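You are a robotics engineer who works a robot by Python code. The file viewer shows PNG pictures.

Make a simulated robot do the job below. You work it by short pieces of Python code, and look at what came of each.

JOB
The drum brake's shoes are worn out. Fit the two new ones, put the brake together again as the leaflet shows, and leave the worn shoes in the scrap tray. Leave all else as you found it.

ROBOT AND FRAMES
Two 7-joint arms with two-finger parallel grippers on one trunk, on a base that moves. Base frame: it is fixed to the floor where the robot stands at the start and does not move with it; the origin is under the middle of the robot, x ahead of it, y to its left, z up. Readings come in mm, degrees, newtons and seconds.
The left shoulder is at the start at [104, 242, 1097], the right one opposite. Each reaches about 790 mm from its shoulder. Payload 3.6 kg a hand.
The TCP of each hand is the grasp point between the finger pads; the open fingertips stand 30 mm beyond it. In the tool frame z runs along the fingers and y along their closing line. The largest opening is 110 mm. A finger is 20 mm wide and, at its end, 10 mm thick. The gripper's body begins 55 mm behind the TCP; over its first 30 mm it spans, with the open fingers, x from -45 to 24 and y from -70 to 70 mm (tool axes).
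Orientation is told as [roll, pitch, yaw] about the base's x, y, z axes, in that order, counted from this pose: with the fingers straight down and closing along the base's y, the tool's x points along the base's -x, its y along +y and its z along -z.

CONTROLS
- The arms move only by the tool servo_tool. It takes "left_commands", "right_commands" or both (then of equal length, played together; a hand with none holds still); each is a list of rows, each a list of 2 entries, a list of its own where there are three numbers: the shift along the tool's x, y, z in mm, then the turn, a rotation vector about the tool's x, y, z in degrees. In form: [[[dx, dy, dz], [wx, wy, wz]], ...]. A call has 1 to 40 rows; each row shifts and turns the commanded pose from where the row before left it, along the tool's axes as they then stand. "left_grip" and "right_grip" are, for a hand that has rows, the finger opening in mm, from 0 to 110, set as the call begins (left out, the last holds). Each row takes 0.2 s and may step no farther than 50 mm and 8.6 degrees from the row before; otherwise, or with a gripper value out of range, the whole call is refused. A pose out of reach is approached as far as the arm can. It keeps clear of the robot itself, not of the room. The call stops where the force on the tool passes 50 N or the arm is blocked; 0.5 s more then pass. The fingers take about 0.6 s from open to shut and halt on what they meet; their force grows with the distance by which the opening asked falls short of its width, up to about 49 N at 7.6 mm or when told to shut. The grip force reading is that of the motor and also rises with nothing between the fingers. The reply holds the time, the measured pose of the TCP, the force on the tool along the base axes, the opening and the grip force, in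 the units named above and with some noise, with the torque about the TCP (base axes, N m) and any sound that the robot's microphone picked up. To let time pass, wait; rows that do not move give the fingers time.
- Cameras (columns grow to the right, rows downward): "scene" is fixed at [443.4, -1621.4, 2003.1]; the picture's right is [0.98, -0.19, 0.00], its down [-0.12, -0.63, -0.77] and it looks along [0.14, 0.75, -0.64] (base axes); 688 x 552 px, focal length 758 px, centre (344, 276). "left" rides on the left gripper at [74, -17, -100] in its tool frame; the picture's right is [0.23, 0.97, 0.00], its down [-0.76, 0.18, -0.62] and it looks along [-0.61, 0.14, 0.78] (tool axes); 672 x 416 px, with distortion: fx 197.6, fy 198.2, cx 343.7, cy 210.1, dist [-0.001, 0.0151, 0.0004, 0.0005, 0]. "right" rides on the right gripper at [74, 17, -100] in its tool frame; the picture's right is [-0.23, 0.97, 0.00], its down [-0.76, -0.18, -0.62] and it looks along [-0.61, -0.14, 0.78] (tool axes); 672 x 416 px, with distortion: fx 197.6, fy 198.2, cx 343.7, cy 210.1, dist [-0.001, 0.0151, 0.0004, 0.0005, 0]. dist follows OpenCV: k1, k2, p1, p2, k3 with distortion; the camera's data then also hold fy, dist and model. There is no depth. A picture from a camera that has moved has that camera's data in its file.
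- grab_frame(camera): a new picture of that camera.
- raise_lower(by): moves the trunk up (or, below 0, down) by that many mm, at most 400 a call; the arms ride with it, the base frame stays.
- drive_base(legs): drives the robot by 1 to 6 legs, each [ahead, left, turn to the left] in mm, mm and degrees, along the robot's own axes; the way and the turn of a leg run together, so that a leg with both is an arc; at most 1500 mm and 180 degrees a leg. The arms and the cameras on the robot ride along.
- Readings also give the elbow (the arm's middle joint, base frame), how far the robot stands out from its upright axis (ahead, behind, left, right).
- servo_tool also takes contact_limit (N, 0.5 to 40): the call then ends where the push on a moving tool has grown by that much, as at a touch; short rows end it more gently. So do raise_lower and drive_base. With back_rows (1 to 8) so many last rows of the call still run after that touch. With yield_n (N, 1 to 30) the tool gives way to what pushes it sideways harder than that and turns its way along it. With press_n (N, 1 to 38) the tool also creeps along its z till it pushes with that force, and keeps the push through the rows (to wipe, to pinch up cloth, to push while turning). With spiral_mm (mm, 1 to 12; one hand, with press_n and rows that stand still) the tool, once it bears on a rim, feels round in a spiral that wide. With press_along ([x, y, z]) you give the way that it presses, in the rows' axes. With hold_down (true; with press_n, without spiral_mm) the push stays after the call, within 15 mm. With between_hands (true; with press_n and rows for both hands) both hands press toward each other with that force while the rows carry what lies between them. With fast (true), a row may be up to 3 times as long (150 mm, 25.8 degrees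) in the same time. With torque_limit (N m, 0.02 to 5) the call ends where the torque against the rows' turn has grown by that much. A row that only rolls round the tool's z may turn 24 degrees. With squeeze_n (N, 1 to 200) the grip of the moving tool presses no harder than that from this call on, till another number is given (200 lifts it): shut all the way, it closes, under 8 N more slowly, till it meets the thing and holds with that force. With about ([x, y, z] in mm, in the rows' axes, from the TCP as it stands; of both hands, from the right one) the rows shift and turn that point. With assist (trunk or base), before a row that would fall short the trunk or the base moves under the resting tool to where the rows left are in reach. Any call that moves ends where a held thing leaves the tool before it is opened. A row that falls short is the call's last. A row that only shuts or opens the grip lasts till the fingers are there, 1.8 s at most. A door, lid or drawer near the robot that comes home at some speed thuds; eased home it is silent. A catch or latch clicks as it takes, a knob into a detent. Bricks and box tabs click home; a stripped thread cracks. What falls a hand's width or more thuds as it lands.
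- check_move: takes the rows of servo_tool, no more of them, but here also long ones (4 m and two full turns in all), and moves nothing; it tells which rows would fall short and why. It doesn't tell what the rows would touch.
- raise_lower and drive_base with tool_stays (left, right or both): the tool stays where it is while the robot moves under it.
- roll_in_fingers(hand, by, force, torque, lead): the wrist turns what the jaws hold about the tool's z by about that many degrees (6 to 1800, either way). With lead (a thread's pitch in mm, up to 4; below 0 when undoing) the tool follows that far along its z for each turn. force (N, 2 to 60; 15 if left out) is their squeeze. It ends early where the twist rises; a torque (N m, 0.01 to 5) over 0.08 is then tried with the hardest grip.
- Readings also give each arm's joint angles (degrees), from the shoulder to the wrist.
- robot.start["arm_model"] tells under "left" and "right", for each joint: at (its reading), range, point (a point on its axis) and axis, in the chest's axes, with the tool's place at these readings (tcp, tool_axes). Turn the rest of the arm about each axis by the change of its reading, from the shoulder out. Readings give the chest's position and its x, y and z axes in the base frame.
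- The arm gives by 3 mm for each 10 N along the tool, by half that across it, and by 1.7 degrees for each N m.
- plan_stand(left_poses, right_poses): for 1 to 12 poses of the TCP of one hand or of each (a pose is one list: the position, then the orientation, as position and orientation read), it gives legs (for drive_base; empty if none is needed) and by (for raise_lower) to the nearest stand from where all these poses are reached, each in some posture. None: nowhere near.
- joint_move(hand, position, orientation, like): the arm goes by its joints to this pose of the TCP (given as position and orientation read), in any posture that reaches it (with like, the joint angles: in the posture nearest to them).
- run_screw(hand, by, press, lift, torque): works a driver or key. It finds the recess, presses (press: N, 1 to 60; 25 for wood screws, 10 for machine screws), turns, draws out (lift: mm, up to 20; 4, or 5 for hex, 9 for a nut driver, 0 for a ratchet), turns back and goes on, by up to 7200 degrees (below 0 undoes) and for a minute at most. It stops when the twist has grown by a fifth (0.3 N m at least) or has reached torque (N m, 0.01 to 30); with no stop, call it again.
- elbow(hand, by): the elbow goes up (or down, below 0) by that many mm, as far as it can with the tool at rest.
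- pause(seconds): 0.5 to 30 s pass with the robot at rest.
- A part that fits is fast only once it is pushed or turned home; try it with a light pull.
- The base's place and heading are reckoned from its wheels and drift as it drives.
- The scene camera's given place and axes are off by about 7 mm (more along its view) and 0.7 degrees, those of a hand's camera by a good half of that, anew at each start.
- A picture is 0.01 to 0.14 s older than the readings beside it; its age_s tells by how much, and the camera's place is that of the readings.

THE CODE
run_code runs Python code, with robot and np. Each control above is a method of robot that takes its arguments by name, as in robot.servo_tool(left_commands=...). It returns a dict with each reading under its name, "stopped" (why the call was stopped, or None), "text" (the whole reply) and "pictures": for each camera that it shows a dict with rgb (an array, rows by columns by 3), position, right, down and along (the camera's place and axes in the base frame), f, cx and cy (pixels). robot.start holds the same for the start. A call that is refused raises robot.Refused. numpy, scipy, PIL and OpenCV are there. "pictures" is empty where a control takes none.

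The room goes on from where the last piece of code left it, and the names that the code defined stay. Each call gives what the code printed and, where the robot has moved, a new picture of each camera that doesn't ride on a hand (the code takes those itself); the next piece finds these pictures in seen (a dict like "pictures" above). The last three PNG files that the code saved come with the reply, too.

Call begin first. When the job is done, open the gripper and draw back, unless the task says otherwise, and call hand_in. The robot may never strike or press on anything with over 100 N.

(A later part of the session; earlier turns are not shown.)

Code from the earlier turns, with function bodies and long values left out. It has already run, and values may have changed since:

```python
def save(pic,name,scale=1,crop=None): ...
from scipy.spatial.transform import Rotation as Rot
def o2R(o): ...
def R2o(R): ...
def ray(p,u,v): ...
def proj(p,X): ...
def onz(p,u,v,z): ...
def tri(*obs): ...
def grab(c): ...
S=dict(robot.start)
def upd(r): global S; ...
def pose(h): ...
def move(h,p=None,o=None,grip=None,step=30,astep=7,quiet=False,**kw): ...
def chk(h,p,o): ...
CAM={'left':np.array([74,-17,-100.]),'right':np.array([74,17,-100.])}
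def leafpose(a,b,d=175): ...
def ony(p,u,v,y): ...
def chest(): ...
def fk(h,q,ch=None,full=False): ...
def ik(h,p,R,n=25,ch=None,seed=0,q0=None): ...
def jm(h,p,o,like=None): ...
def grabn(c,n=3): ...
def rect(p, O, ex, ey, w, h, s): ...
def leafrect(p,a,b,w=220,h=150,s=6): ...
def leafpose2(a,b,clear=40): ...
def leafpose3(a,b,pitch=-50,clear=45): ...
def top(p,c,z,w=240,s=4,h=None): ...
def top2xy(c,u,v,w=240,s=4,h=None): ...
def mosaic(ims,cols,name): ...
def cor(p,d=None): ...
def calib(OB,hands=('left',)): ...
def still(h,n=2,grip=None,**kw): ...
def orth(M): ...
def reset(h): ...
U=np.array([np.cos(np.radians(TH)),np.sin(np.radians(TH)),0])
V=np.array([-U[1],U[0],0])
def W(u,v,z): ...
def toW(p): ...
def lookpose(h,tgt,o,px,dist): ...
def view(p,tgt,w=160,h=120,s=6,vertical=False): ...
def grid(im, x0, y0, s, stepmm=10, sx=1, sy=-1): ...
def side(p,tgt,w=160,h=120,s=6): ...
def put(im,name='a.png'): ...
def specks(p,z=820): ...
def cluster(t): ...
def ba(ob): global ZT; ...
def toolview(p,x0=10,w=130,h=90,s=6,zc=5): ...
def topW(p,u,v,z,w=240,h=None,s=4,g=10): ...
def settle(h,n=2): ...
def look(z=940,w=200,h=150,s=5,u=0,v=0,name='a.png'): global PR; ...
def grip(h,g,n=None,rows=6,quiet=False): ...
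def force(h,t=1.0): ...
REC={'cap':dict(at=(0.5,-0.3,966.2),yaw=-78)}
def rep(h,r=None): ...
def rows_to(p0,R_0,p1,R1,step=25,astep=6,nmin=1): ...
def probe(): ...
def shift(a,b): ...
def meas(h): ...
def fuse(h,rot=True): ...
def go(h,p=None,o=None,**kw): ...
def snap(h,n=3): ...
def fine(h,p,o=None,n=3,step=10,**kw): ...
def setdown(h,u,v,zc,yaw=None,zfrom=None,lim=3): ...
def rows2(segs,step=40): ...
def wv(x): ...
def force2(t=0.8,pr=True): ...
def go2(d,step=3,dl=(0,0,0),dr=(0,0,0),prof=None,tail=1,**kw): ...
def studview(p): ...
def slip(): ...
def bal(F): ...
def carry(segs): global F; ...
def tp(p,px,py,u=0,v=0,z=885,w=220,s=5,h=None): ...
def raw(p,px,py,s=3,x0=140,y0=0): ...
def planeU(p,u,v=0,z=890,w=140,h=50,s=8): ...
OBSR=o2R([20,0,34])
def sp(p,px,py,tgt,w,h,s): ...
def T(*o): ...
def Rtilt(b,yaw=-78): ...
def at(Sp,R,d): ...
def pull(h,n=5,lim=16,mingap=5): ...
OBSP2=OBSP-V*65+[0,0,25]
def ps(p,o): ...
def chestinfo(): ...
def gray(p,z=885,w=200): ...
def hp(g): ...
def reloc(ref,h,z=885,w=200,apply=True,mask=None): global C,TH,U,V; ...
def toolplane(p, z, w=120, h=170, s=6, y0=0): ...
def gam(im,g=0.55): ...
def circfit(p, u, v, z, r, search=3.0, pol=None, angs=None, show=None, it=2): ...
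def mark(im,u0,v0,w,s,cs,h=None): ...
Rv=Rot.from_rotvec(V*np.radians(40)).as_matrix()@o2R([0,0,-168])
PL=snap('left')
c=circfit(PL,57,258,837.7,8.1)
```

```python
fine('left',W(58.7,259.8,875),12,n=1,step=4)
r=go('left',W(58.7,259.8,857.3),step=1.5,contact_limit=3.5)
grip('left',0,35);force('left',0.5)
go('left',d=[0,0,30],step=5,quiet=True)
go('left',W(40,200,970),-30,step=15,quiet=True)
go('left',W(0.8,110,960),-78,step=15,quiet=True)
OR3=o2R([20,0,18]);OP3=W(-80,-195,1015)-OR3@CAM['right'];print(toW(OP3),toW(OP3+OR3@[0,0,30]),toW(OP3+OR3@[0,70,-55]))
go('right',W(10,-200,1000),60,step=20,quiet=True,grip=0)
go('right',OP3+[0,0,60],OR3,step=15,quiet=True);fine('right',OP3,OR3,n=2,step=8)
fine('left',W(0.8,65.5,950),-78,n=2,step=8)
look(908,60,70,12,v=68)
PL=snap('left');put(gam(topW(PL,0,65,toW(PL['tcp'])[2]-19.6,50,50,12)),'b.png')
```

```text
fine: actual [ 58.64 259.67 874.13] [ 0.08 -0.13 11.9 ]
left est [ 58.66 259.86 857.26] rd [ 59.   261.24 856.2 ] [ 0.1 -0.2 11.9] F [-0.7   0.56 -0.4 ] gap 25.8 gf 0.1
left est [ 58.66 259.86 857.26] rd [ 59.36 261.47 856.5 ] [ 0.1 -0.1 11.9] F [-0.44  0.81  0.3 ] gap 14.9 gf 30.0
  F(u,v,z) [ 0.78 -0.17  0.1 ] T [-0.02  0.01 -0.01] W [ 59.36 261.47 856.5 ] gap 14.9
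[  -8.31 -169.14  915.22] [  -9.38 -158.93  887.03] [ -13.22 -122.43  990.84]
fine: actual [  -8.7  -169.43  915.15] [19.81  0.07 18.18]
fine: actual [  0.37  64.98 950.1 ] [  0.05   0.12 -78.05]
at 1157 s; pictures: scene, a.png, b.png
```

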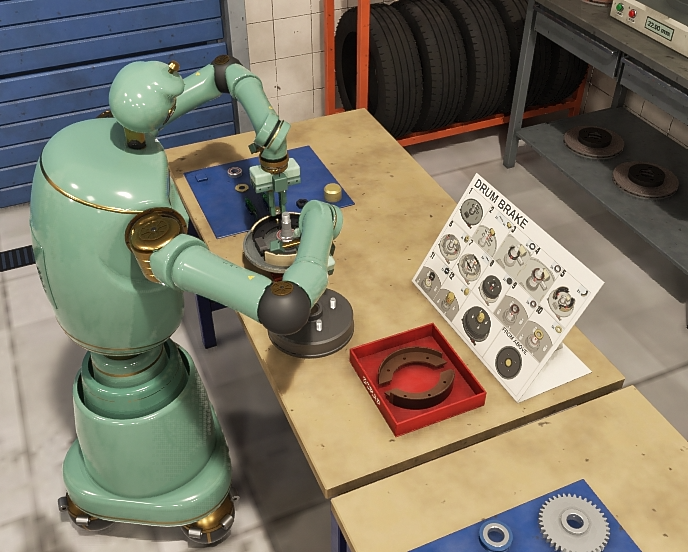

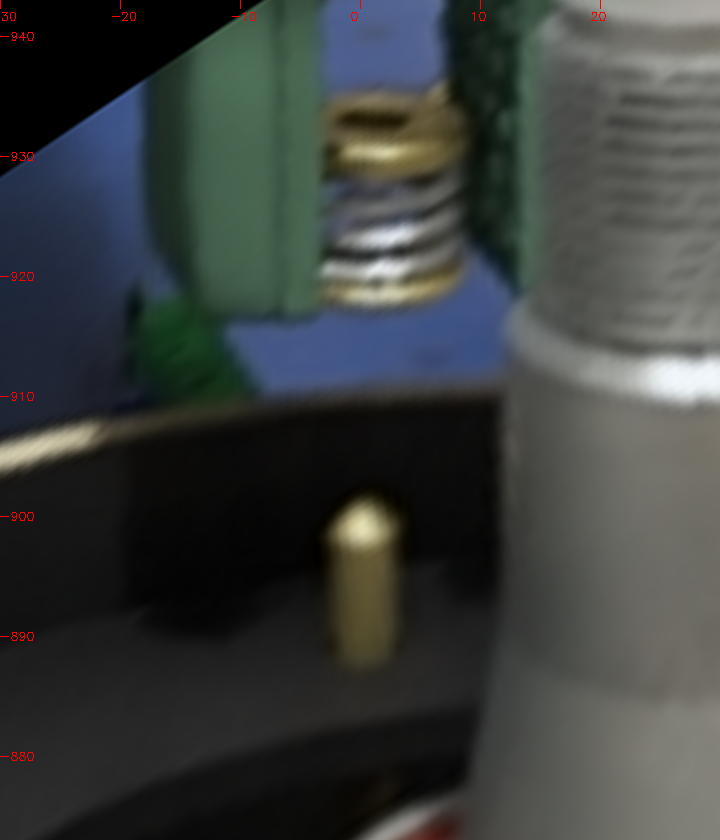

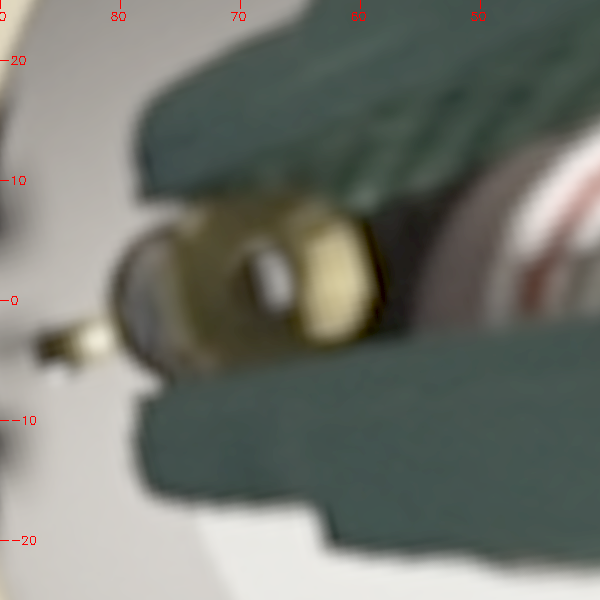

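```python
fine('left',W(-0.4,66,937),-78,n=2,step=4)
look(905,60,70,12,v=68)
r=go('left',W(-0.4,66,918),step=1,contact_limit=5);force('left')
look(905,60,70,12,v=68,name='b.png')
```

```text
fine: actual [ -0.57  66.26 936.8 ] [  0.06   0.11 -78.03]
left est [ -0.41  66.02 928.03] rd [  0.93  65.95 927.7 ] [  0.   -0.1 -78. ] F [-0.08 -3.25 -1.5 ] gap 14.9 gf 29.3
   | stopped in row 12 (left hand): the force on the tool changed by as much as was asked; the commanded pose now lies on the row's line, as far along as the tool got
  F(u,v,z) [-0.57 -1.72  0.6 ] T [-0.12  0.03  0.02] W [  1.2   65.79 927.5 ] gap 14.9
at 1165 s; pictures: scene, a.png, b.png
```

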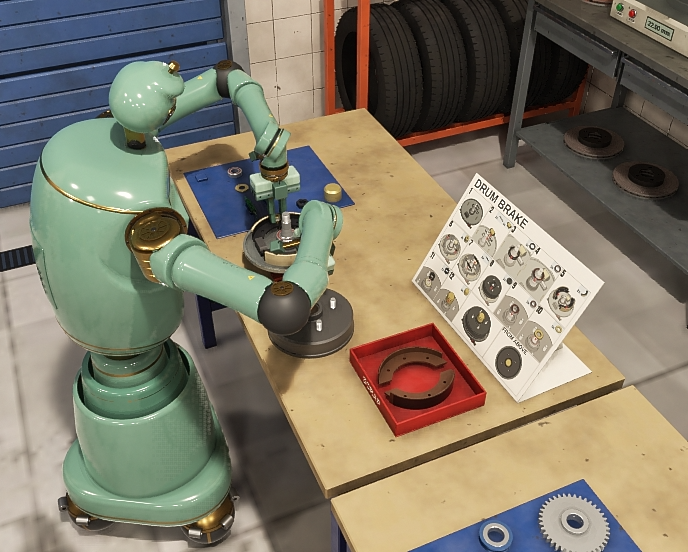

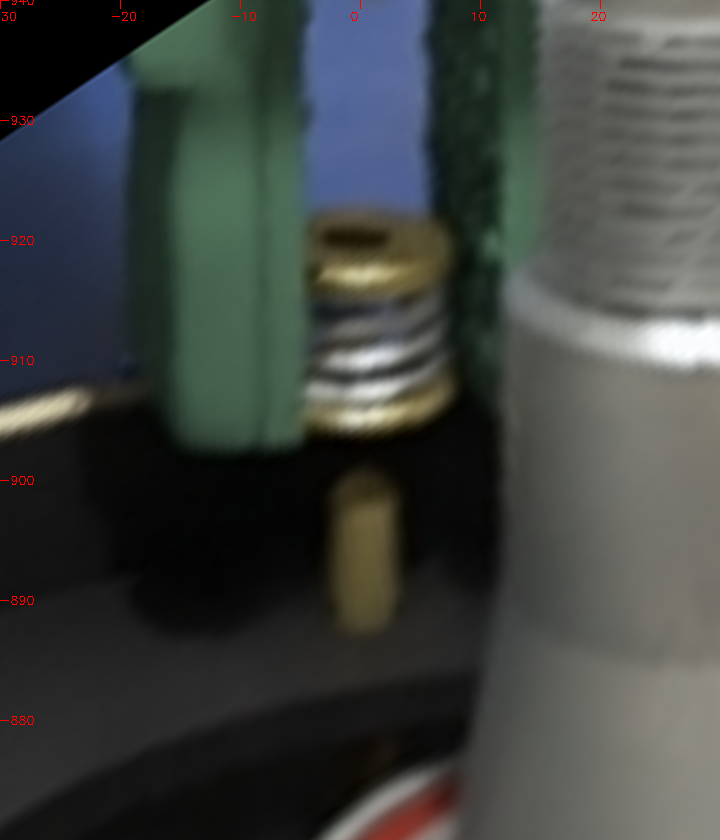

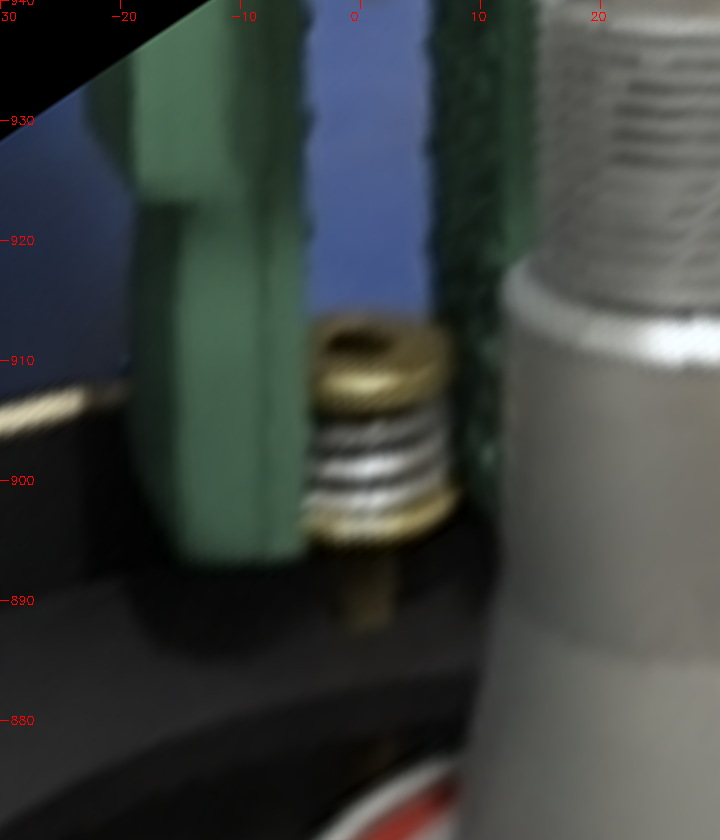

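```python
print(list(REC.keys()))
rep('left'); rep('right')
```

```text
['cap', 'nut', 'washer', 'bearing', 'drum', 'spN', 'spF', 'cupL', 'cupR', 'shoeR', 'shoeL']
left est [ -0.41  66.02 928.03] rd [  1.2   65.79 927.5 ] [  0.   0. -78.] F [-0.57 -1.72  0.6 ] gap 14.9 gf 29.7
right est [  -8.39 -169.2   915.2 ] rd [  -8.51 -169.43  914.9 ] [19.9  0.1 18.2] F [-0.74  0.36 -0.1 ] gap 0.1 gf 16.1
at 1165 s; pictures: none, as the robot has not moved
```

```python
print(REC['cupL'].keys() if hasattr(REC['cupL'],'keys') else type(REC['cupL']))
r=go('left',W(-0.4,65.5,926.5),step=0.7,contact_limit=6,dofuse=False);force('left',0.6)
look(900,80,60,10,u=0,v=68)
PL=snap('left');put(PL['rgb'],'b.png')
```

```text
dict_keys(['at', 'cmd', 'pic', 'out', 'mat', 'matpic'])
left est [ -0.4  65.5 926.5] rd [  0.33  65.05 926.6 ] [ -0.1   0.1 -78. ] F [ 1.57 -1.25  0.1 ] gap 14.9 gf 29.8
  F(u,v,z) [ 1.66 -0.35  0.  ] T [-0.   -0.01 -0.01] W [  0.23  65.07 926.6 ] gap 14.9
Traceback (most recent call last):
  File "code112", line 4, in <module>
    PL=snap('left');put(PL['rgb'],'b.png')
                    ~~~^^^^^^^^^^^^^^^^^^^
  File "code22", line 30, in put
    def put(im,name='a.png'): Image.fromarray(im).save(name)
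                              ~~~~~~~~~~~~~~~^^^^
TypeError: Cannot handle this data type: (1, 1, 3), <f4
at 1166 s; pictures: scene, a.png
```

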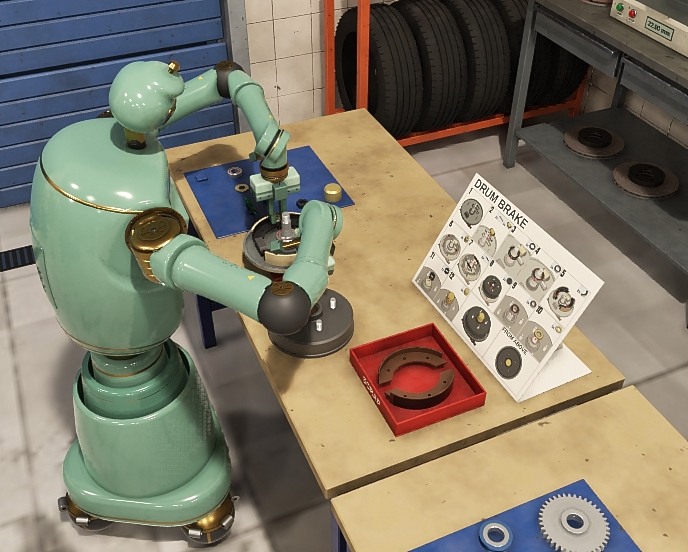

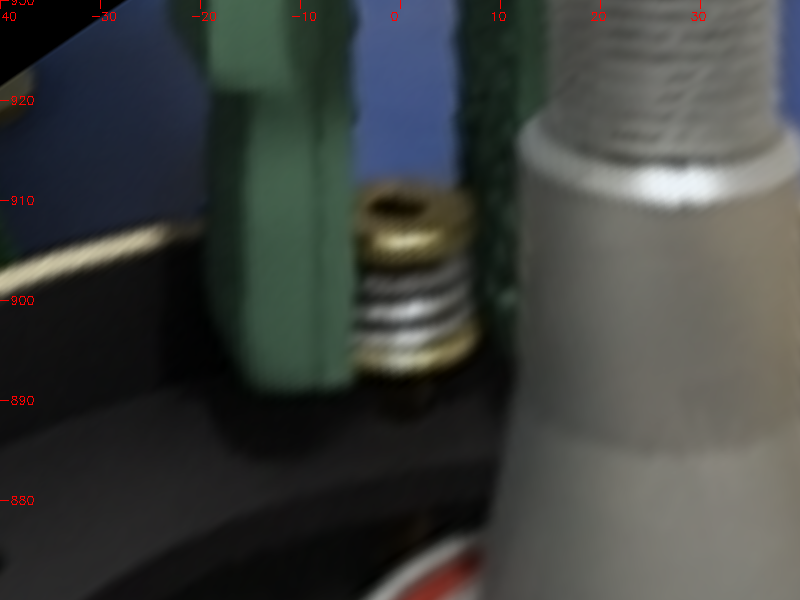

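```python
print(REC['cupL']['at'],REC['cupL']['cmd'])
for z in [925,923.5,922,920.5]:
    r=go('left',W(-0.1,65.5,z),step=0.7,contact_limit=8,dofuse=False)
    if r['stopped']:break
force('left',0.6)
look(900,80,60,10,u=0,v=68)
```

```text
[ -0.46  66.74 922.01] [  0.53  65.67 921.49]
left est [ -0.1  65.5 925. ] rd [  1.14  65.49 925.3 ] [ -0.1   0.1 -78. ] F [-0.26 -0.25  0.7 ] gap 14.9 gf 29.6
left est [ -0.1  65.5 923.5] rd [ -0.93  65.83 924.3 ] [  0.    0.1 -78. ] F [ 1.17 -0.76  0.6 ] gap 14.9 gf 29.6
left est [ -0.1  65.5 922. ] rd [  0.48  65.74 922.4 ] [  0.    0.1 -78. ] F [ 1.4  -1.12  1.6 ] gap 14.9 gf 29.9
left est [ -0.1  65.5 920.5] rd [ -0.3  65.9 922. ] [ -0.1   0.1 -78. ] F [ 0.98  0.3  -0.5 ] gap 14.9 gf 30.1
  F(u,v,z) [ 0.56 -0.73 -0.4 ] T [-0.03  0.02 -0.03] W [ -0.3  65.9 922. ] gap 14.9
at 1172 s; pictures: scene, a.png
```

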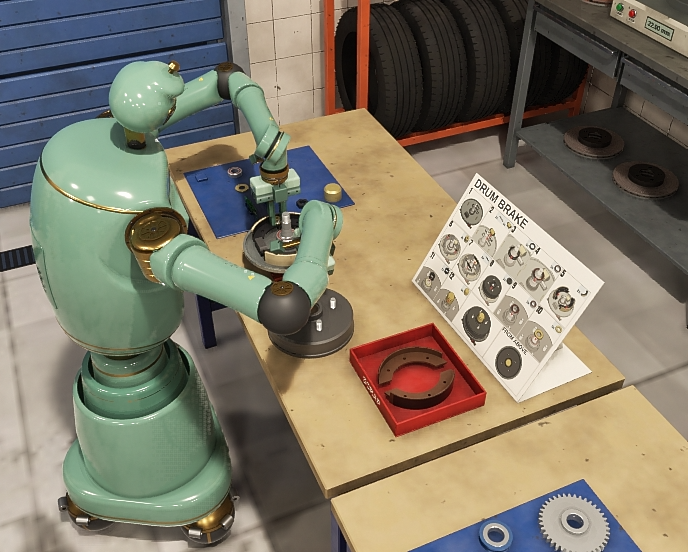

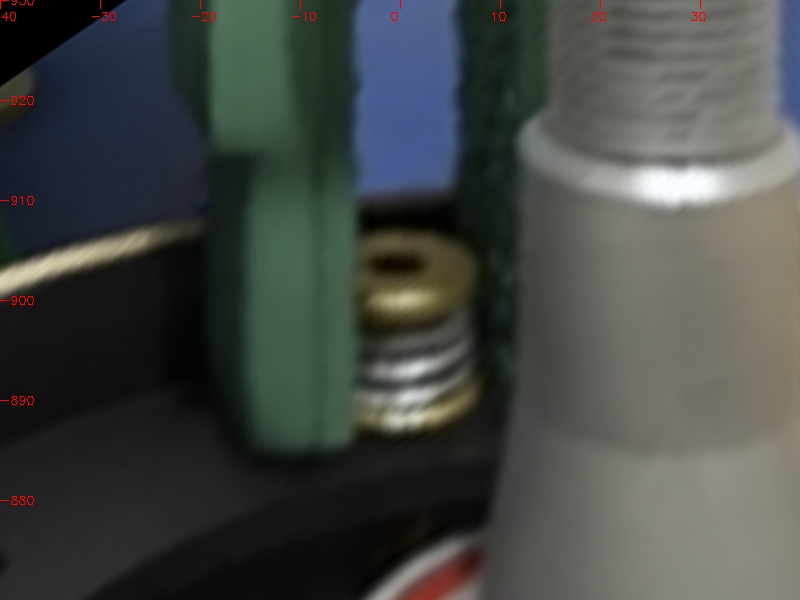

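```python
for z in [919.7,918.9,918.1,917.3,916.5,915.7]:
    r=go('left',W(-0.1,65.5,z),step=0.4,contact_limit=14,dofuse=False)
    if r['stopped'] or S['left_ft_force'][2]>11 or 'click' in r['text']:break
force('left',0.6)
look(900,80,60,10,u=0,v=68)
```

```text
left est [ -0.1  65.5 919.7] rd [  0.18  65.29 921.1 ] [ -0.1   0.1 -78. ] F [-0.26 -0.76  0.1 ] gap 14.9 gf 29.8
left est [ -0.1  65.5 918.9] rd [  0.24  65.58 920.7 ] [ -0.1   0.  -78. ] F [-1.25 -1.57  2.3 ] gap 14.9 gf 29.4
left est [ -0.1  65.5 918.1] rd [ -0.08  65.04 921.1 ] [  0.   0. -78.] F [ 0.25 -2.2   5.1 ] gap 14.9 gf 29.7
   | heard: snap
left est [ -0.1  65.5 917.3] rd [ -0.08  65.04 921.1 ] [ -0.1   0.1 -78. ] F [-1.03 -0.5   6.2 ] gap 14.9 gf 30.0
left est [ -0.1  65.5 916.5] rd [ -0.08  65.04 921.1 ] [  0.2   0.  -78. ] F [ 0.68 -0.15  9.5 ] gap 14.9 gf 30.0
left est [ -0.1  65.5 915.7] rd [ -0.18  65.06 921.1 ] [  0.2   0.  -78. ] F [ 0.89  0.32 11.3 ] gap 14.9 gf 29.6
  F(u,v,z) [ 0.72 -0.46 11.  ] T [-0.02 -0.03 -0.01] W [ -0.18  65.06 921.1 ] gap 14.9
at 1179 s; pictures: scene, a.png
```

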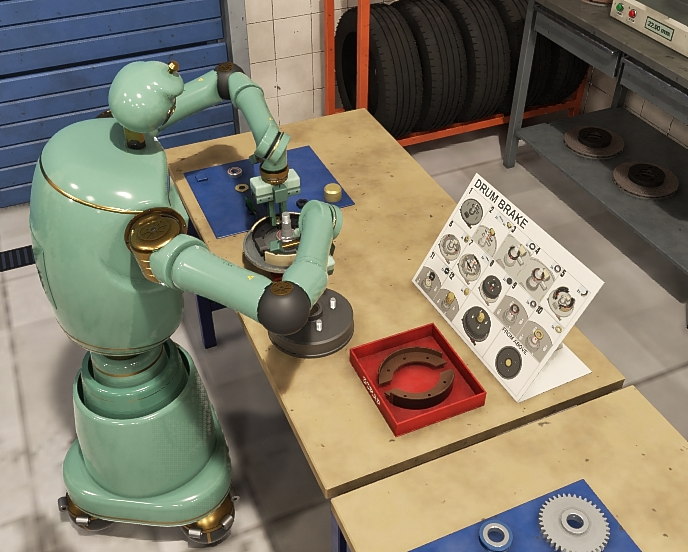

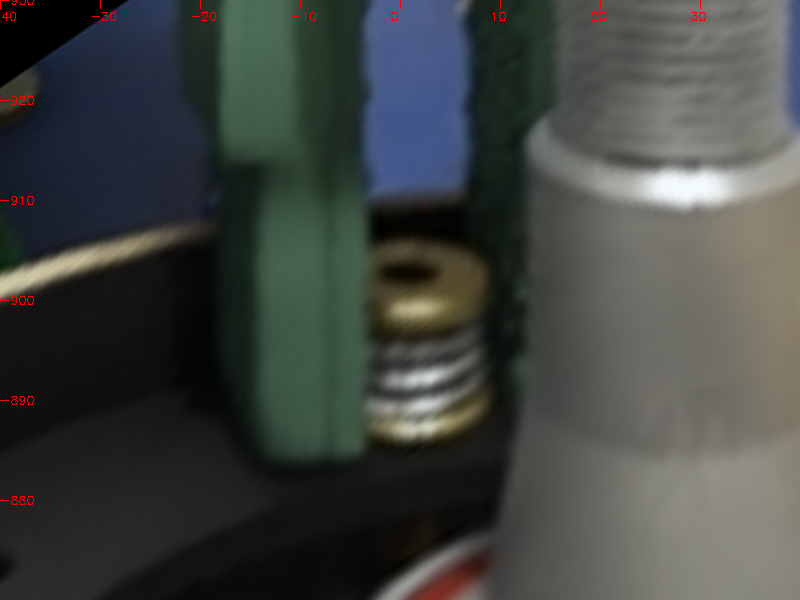

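```python
for z in [917.5,919,920,920.8,921.5,922.2,922.9,923.5]:
    r=go('left',W(-0.1,65.5,z),step=0.5,dofuse=False)
    if S['left_ft_force'][2]<-2.5 or 'pop' in r['text']:break
force('left',0.6)
```

```text
left est [ -0.1  65.5 917.5] rd [ -0.08  65.04 921.1 ] [  0.1   0.1 -78.1] F [-1.2   1.07  9.3 ] gap 14.9 gf 29.1
left est [ -0.1  65.5 919. ] rd [  0.04  65.11 921.1 ] [  0.1   0.  -78. ] F [-2.63 -3.22  4.2 ] gap 14.9 gf 29.7
left est [ -0.1  65.5 920. ] rd [  0.04  65.11 921.1 ] [  0.1   0.  -78. ] F [-1.51 -1.83  0.4 ] gap 14.9 gf 30.0
left est [ -0.1  65.5 920.8] rd [  0.04  65.11 921.1 ] [  0.   0. -78.] F [-1.52 -2.34 -4.2 ] gap 14.9 gf 29.4
  F(u,v,z) [-2.68 -2.5  -3.  ] T [-0.13 -0.01 -0.02] W [  0.04  65.11 921.1 ] gap 14.9
at 1184 s; pictures: scene
```

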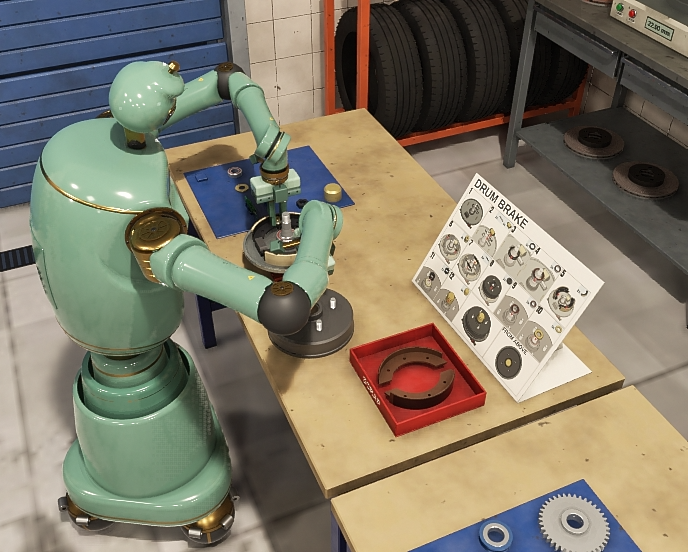

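```python
go('left',W(0.2,65.6,919.7),step=0.6,dofuse=False)
grip('left',25)
go('left',W(0.2,65.6,935),step=3,quiet=True)
reset('left')
look(900,80,60,10,u=0,v=68,name='b.png')
go('left',W(0,66,1010),step=15,quiet=True)
go('left',W(112,367,1000),step=35,quiet=True)
fine('left',W(112,367,900),-78,n=1,step=20)
PL=snap('left');put(topW(PL,112,367,837.7,80,80,8),'a.png')
```

```text
left est [  0.2  65.6 919.7] rd [  0.02  65.02 921.1 ] [  0.1   0.1 -78. ] F [-1.59  0.23 -0.4 ] gap 14.9 gf 30.2
left est [  0.2  65.6 919.7] rd [  0.37  65.25 921.1 ] [  0.    0.1 -78.1] F [ 0.19 -0.55  0.5 ] gap 24.9 gf 0.2
fine: actual [111.89 367.37 899.6 ] [ -0.04   0.05 -78.01]
at 1195 s; pictures: scene, b.png, a.png
```

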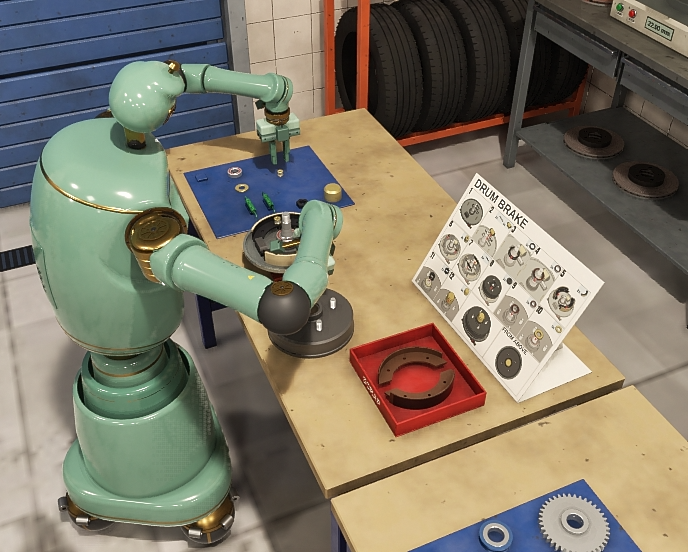

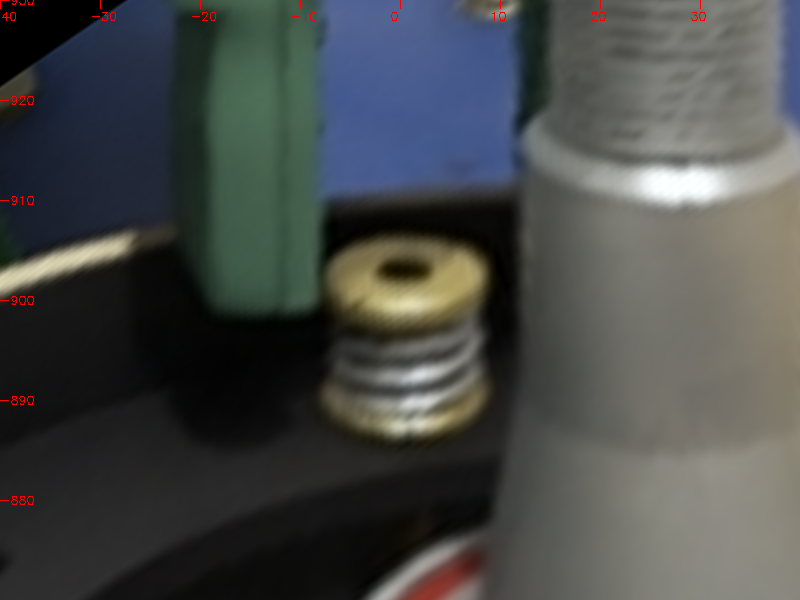

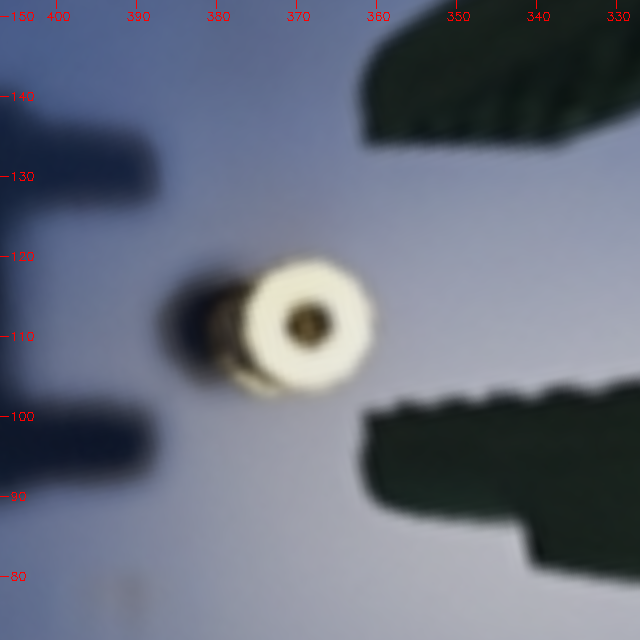

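```python
go('left',W(111.4,371.0,875),step=6,quiet=True)
fine('left',W(111.4,371.0,870),n=1,step=3)
go('left',W(111.4,371.0,857.3),step=2,contact_limit=5)
PL=snap('left');a=topW(PL,112,367,837.7,60,60,8)
grip('left',0,35,rows=8);force('left',0.5)
PL=snap('left');b=topW(PL,112,367,837.7,60,60,8)
put(np.hstack([a,b]),'a.png')
```

```text
fine: actual [112.59 371.6  870.2 ] [ -0.06   0.02 -78.04]
left est [111.38 370.93 857.28] rd [112.86 369.82 856.8 ] [  0.    0.1 -78. ] F [-0.47  0.2  -0.2 ] gap 24.9 gf 0.1
left est [111.38 370.93 857.28] rd [113.13 369.66 856.9 ] [  0.2   0.  -78.1] F [0.04 0.2  0.1 ] gap 14.8 gf 32.0
  F(u,v,z) [0.5  0.92 0.2 ] T [-0.05  0.   -0.02] W [113.13 369.66 856.9 ] gap 14.8
at 1204 s; pictures: scene, a.png
```

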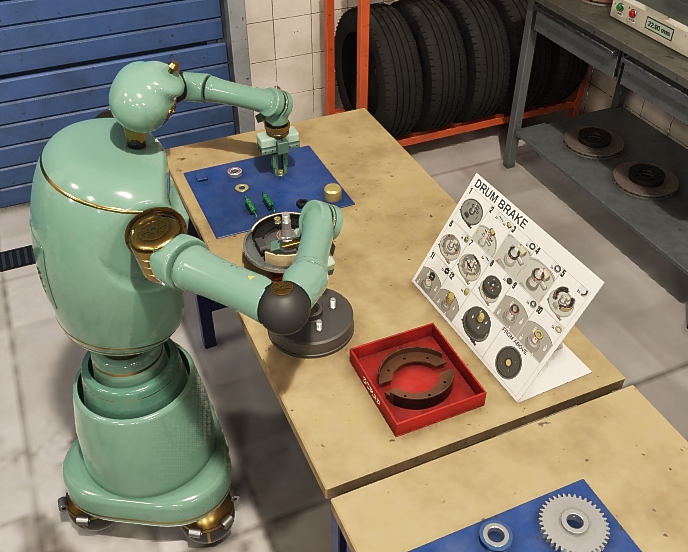

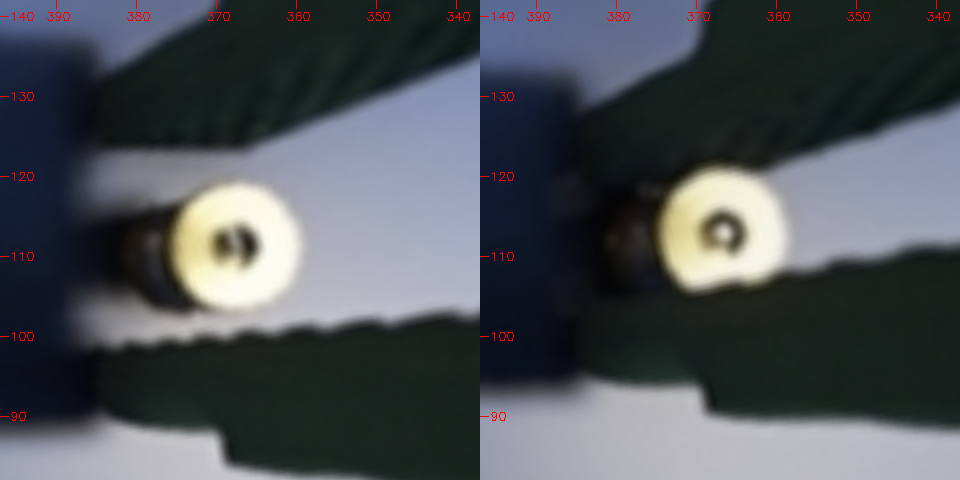

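```python
go('left',W(112,371,880),step=5,quiet=True)
go('left',W(112,371,1010),step=25,quiet=True)
PL=snap('left');put(toolplane(PL,19.6,50,50,10),'b.png')
go('right',d=[0,0,50],step=12,quiet=True)
print(OBSP2,OBSR,toW(OBSP2))
go('right',OBSP2+np.array([0,0,28]),OBSR,step=15,quiet=True)
go('right',OBSP2,OBSR,step=8)
go('left',W(1,-64,1020),step=35,quiet=True)
fine('left',W(1,-64,960),n=1,step=12)
PL=snap('left');put(topW(PL,0,-67,901,60,60,10),'c.png')
look(905,80,80,8,u=1,v=-67)
```

```text
[ 651.48 -375.76  937.22] [[-0.83 -0.53 -0.19]
 [-0.56  0.78  0.28]
 [ 0.    0.34 -0.94]] [  16.78 -225.38  937.22]
right est [  17.27 -225.19  937.42] rd [  18.83 -224.52  937.7 ] [19.8  0.  34. ] F [-0.71  0.05  0.3 ] gap 0.1 gf 16.1
fine: actual [  1.43 -64.55 959.57] [  0.13   0.   -78.08]
at 1217 s; pictures: scene, b.png, c.png, a.png
```

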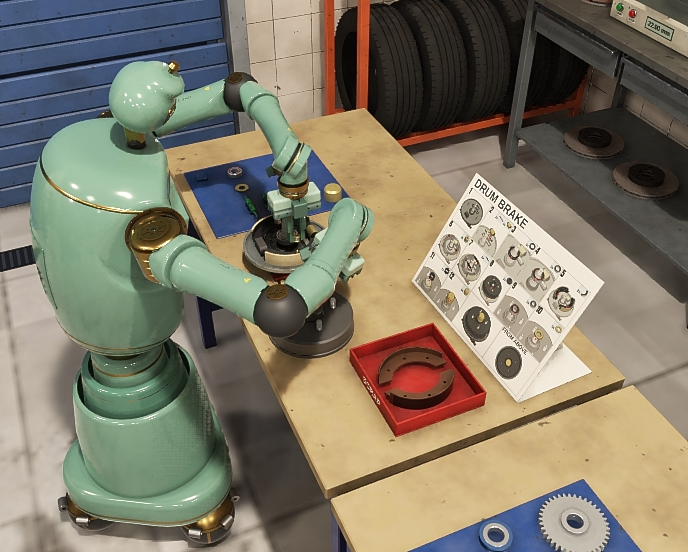

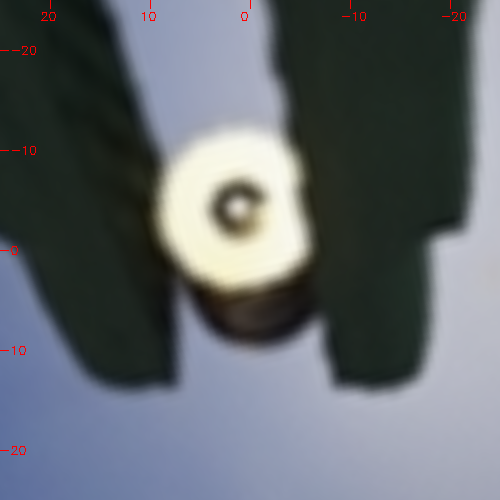

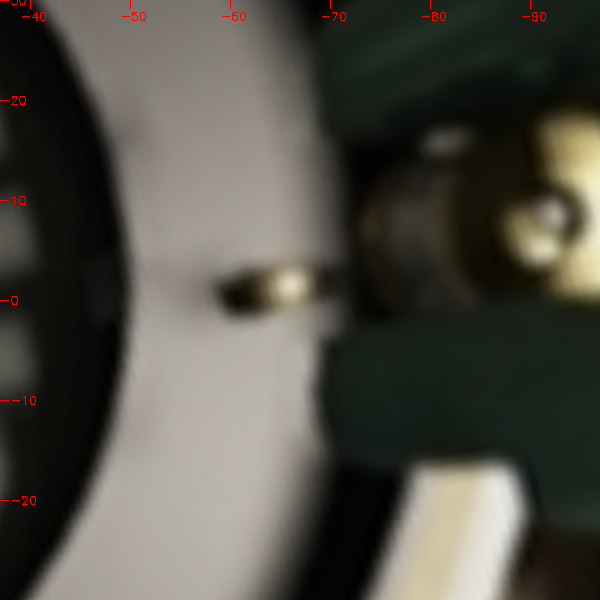

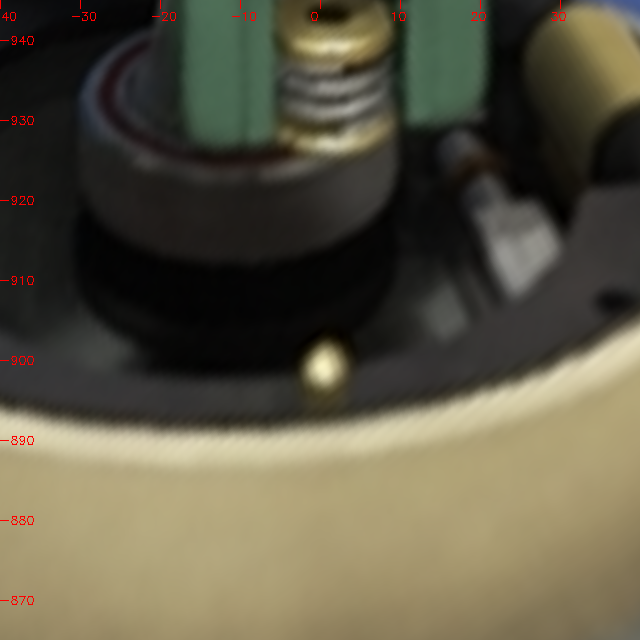

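```python
fine('left',W(0.9,-63.7,937),n=1,step=4)
PL=snap('left');put(topW(PL,0,-67,904,50,50,12),'c.png')
look(905,50,50,12,u=1,v=-67)
```

```text
fine: actual [  0.82 -64.54 937.74] [  0.21  -0.03 -78.08]
at 1220 s; pictures: scene, c.png, a.png
```

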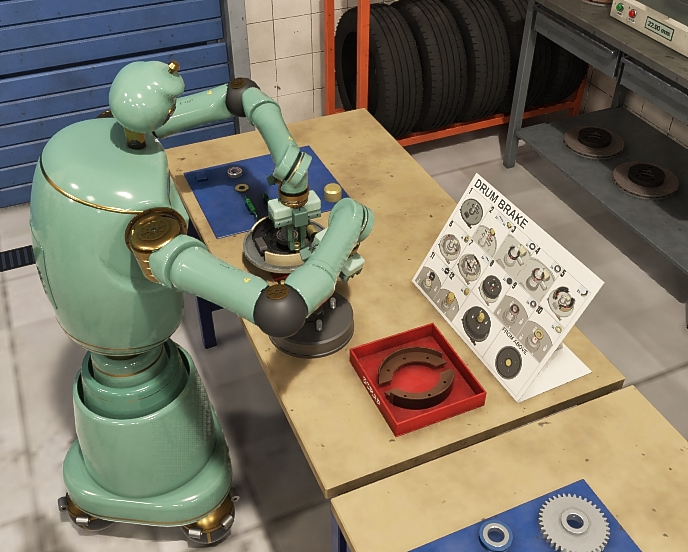

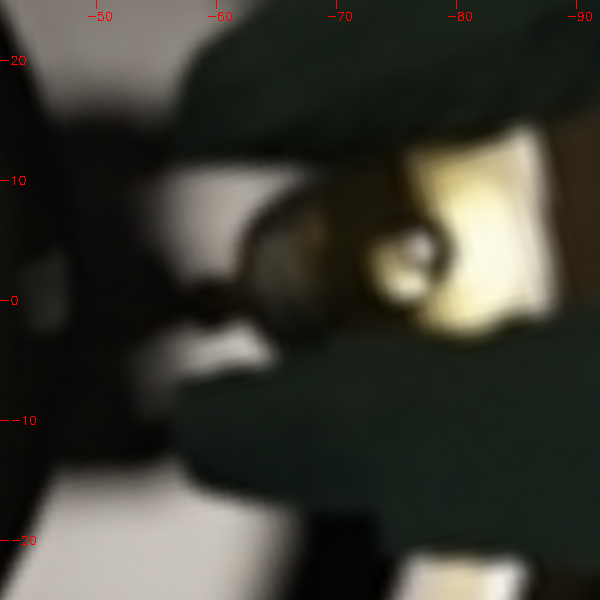

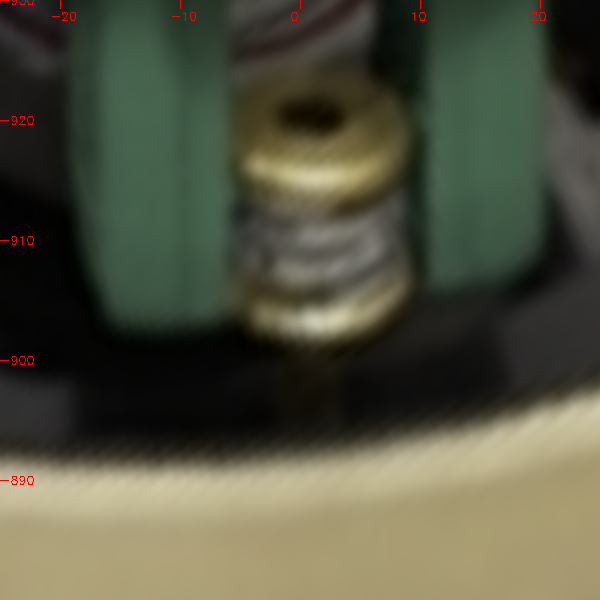

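```python
go('left',W(0.9,-62.9,936),step=0.7,dofuse=False)
for z in [933,930,927]:
    r=go('left',W(0.9,-62.9,z),step=0.7,contact_limit=4,dofuse=False)
    if r['stopped']:break
force('left',0.6)
look(900,50,50,12,u=1,v=-67)
```

```text
left est [  0.9 -62.9 936. ] rd [  2.28 -63.36 935.2 ] [  0.2   0.  -78.1] F [-0.15  0.24 -0.6 ] gap 14.8 gf 32.4
left est [  0.9 -62.9 933. ] rd [  0.45 -61.85 932.7 ] [  0.2   0.  -78.1] F [-0.01 -1.02 -0.6 ] gap 14.8 gf 32.6
left est [  0.9 -62.9 930. ] rd [  1.98 -63.3  929.  ] [  0.2   0.  -78.1] F [-0.92  0.5   0.3 ] gap 14.8 gf 32.3
left est [  0.9 -62.9 927. ] rd [  1.26 -62.84 926.3 ] [ -0.1  -0.2 -78. ] F [-0.85 -2.58  0.5 ] gap 14.8 gf 32.4
  F(u,v,z) [ 0.27 -4.04  1.  ] T [-0.09  0.05 -0.02] W [  1.26 -62.84 926.1 ] gap 14.8
at 1227 s; pictures: scene, a.png
```

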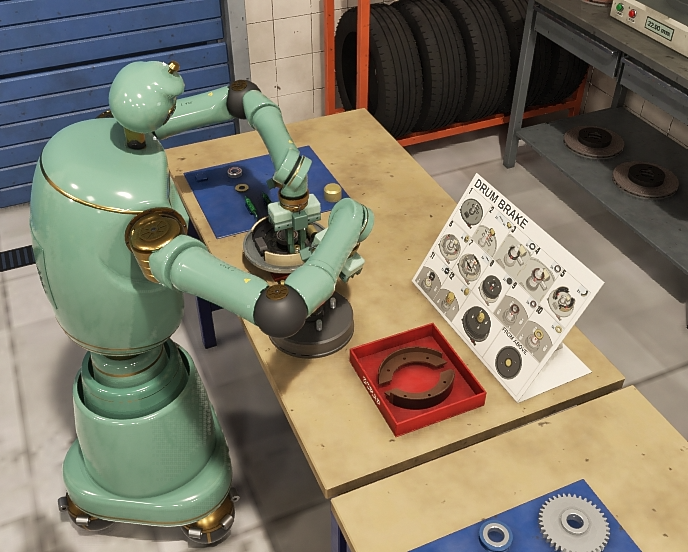

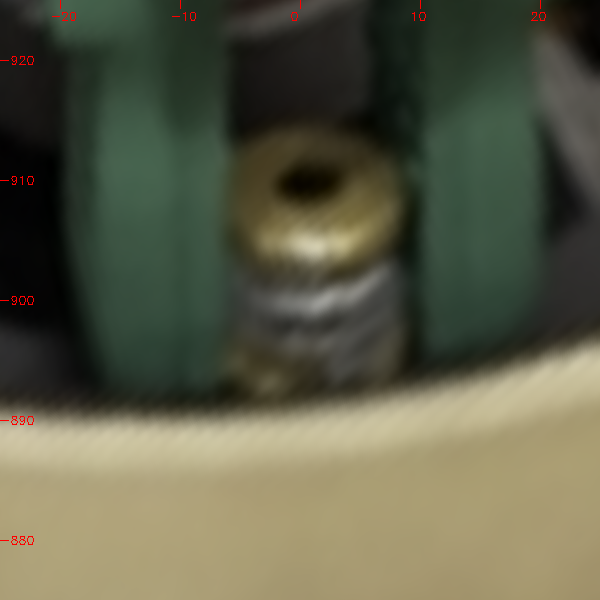

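```python
go('left',W(0.9,-63.7,926),step=0.6,dofuse=False)
for z in [924,922.5,921.5,920.7,919.9,919.1,918.3,917.5,916.7]:
    r=go('left',W(0.9,-63.7,z),step=0.5,contact_limit=14,dofuse=False)
    if r['stopped'] or S['left_ft_force'][2]>9:break
force('left',0.6)
look(900,50,50,12,u=1,v=-67)
```

```text
left est [  0.9 -63.7 926. ] rd [  1.87 -62.86 926.5 ] [  0.   -0.1 -78. ] F [ 0.47 -1.63  0.3 ] gap 14.8 gf 32.6
left est [  0.9 -63.7 924. ] rd [  0.8  -64.07 925.1 ] [  0.   -0.1 -78. ] F [-0.05 -0.71 -0.2 ] gap 14.8 gf 32.6
left est [  0.9 -63.7 922.5] rd [  0.82 -62.54 922.8 ] [  0.   -0.1 -78. ] F [ 1.27 -0.27  0.9 ] gap 14.8 gf 32.5
left est [  0.9 -63.7 921.5] rd [  0.63 -63.42 922.7 ] [  0.   -0.1 -78. ] F [ 1.45 -0.41  0.3 ] gap 14.8 gf 32.2
left est [  0.9 -63.7 920.7] rd [  0.05 -64.21 920.8 ] [  0.1   0.  -78. ] F [0.92 0.01 1.2 ] gap 14.8 gf 32.6
left est [  0.9 -63.7 919.9] rd [  1.4 -64.6 919.5] [  0.1   0.  -78. ] F [-0.11  0.43  0.  ] gap 14.8 gf 32.6
left est [  0.9 -63.7 919.1] rd [  1.77 -64.78 919.  ] [  0.1   0.  -78. ] F [-0.65 -0.17  0.2 ] gap 14.8 gf 32.4
left est [  0.9 -63.7 918.3] rd [  2.04 -64.94 919.2 ] [  0.   0. -78.] F [-0.08  0.12  0.9 ] gap 14.8 gf 31.7
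left est [  0.9 -63.7 917.5] rd [  1.53 -64.94 919.6 ] [  0.1  -0.1 -78. ] F [0.43 0.11 4.9 ] gap 14.8 gf 32.5
   | heard: snap
left est [  0.9 -63.7 916.7] rd [  1.53 -64.94 919.6 ] [  0.1  -0.1 -77.9] F [ 1.63 -0.04  5.5 ] gap 14.8 gf 33.0
  F(u,v,z) [ 0.8  -0.58  6.2 ] T [-0.   -0.02  0.  ] W [  1.53 -64.94 919.6 ] gap 14.8
at 1238 s; pictures: scene, a.png
```

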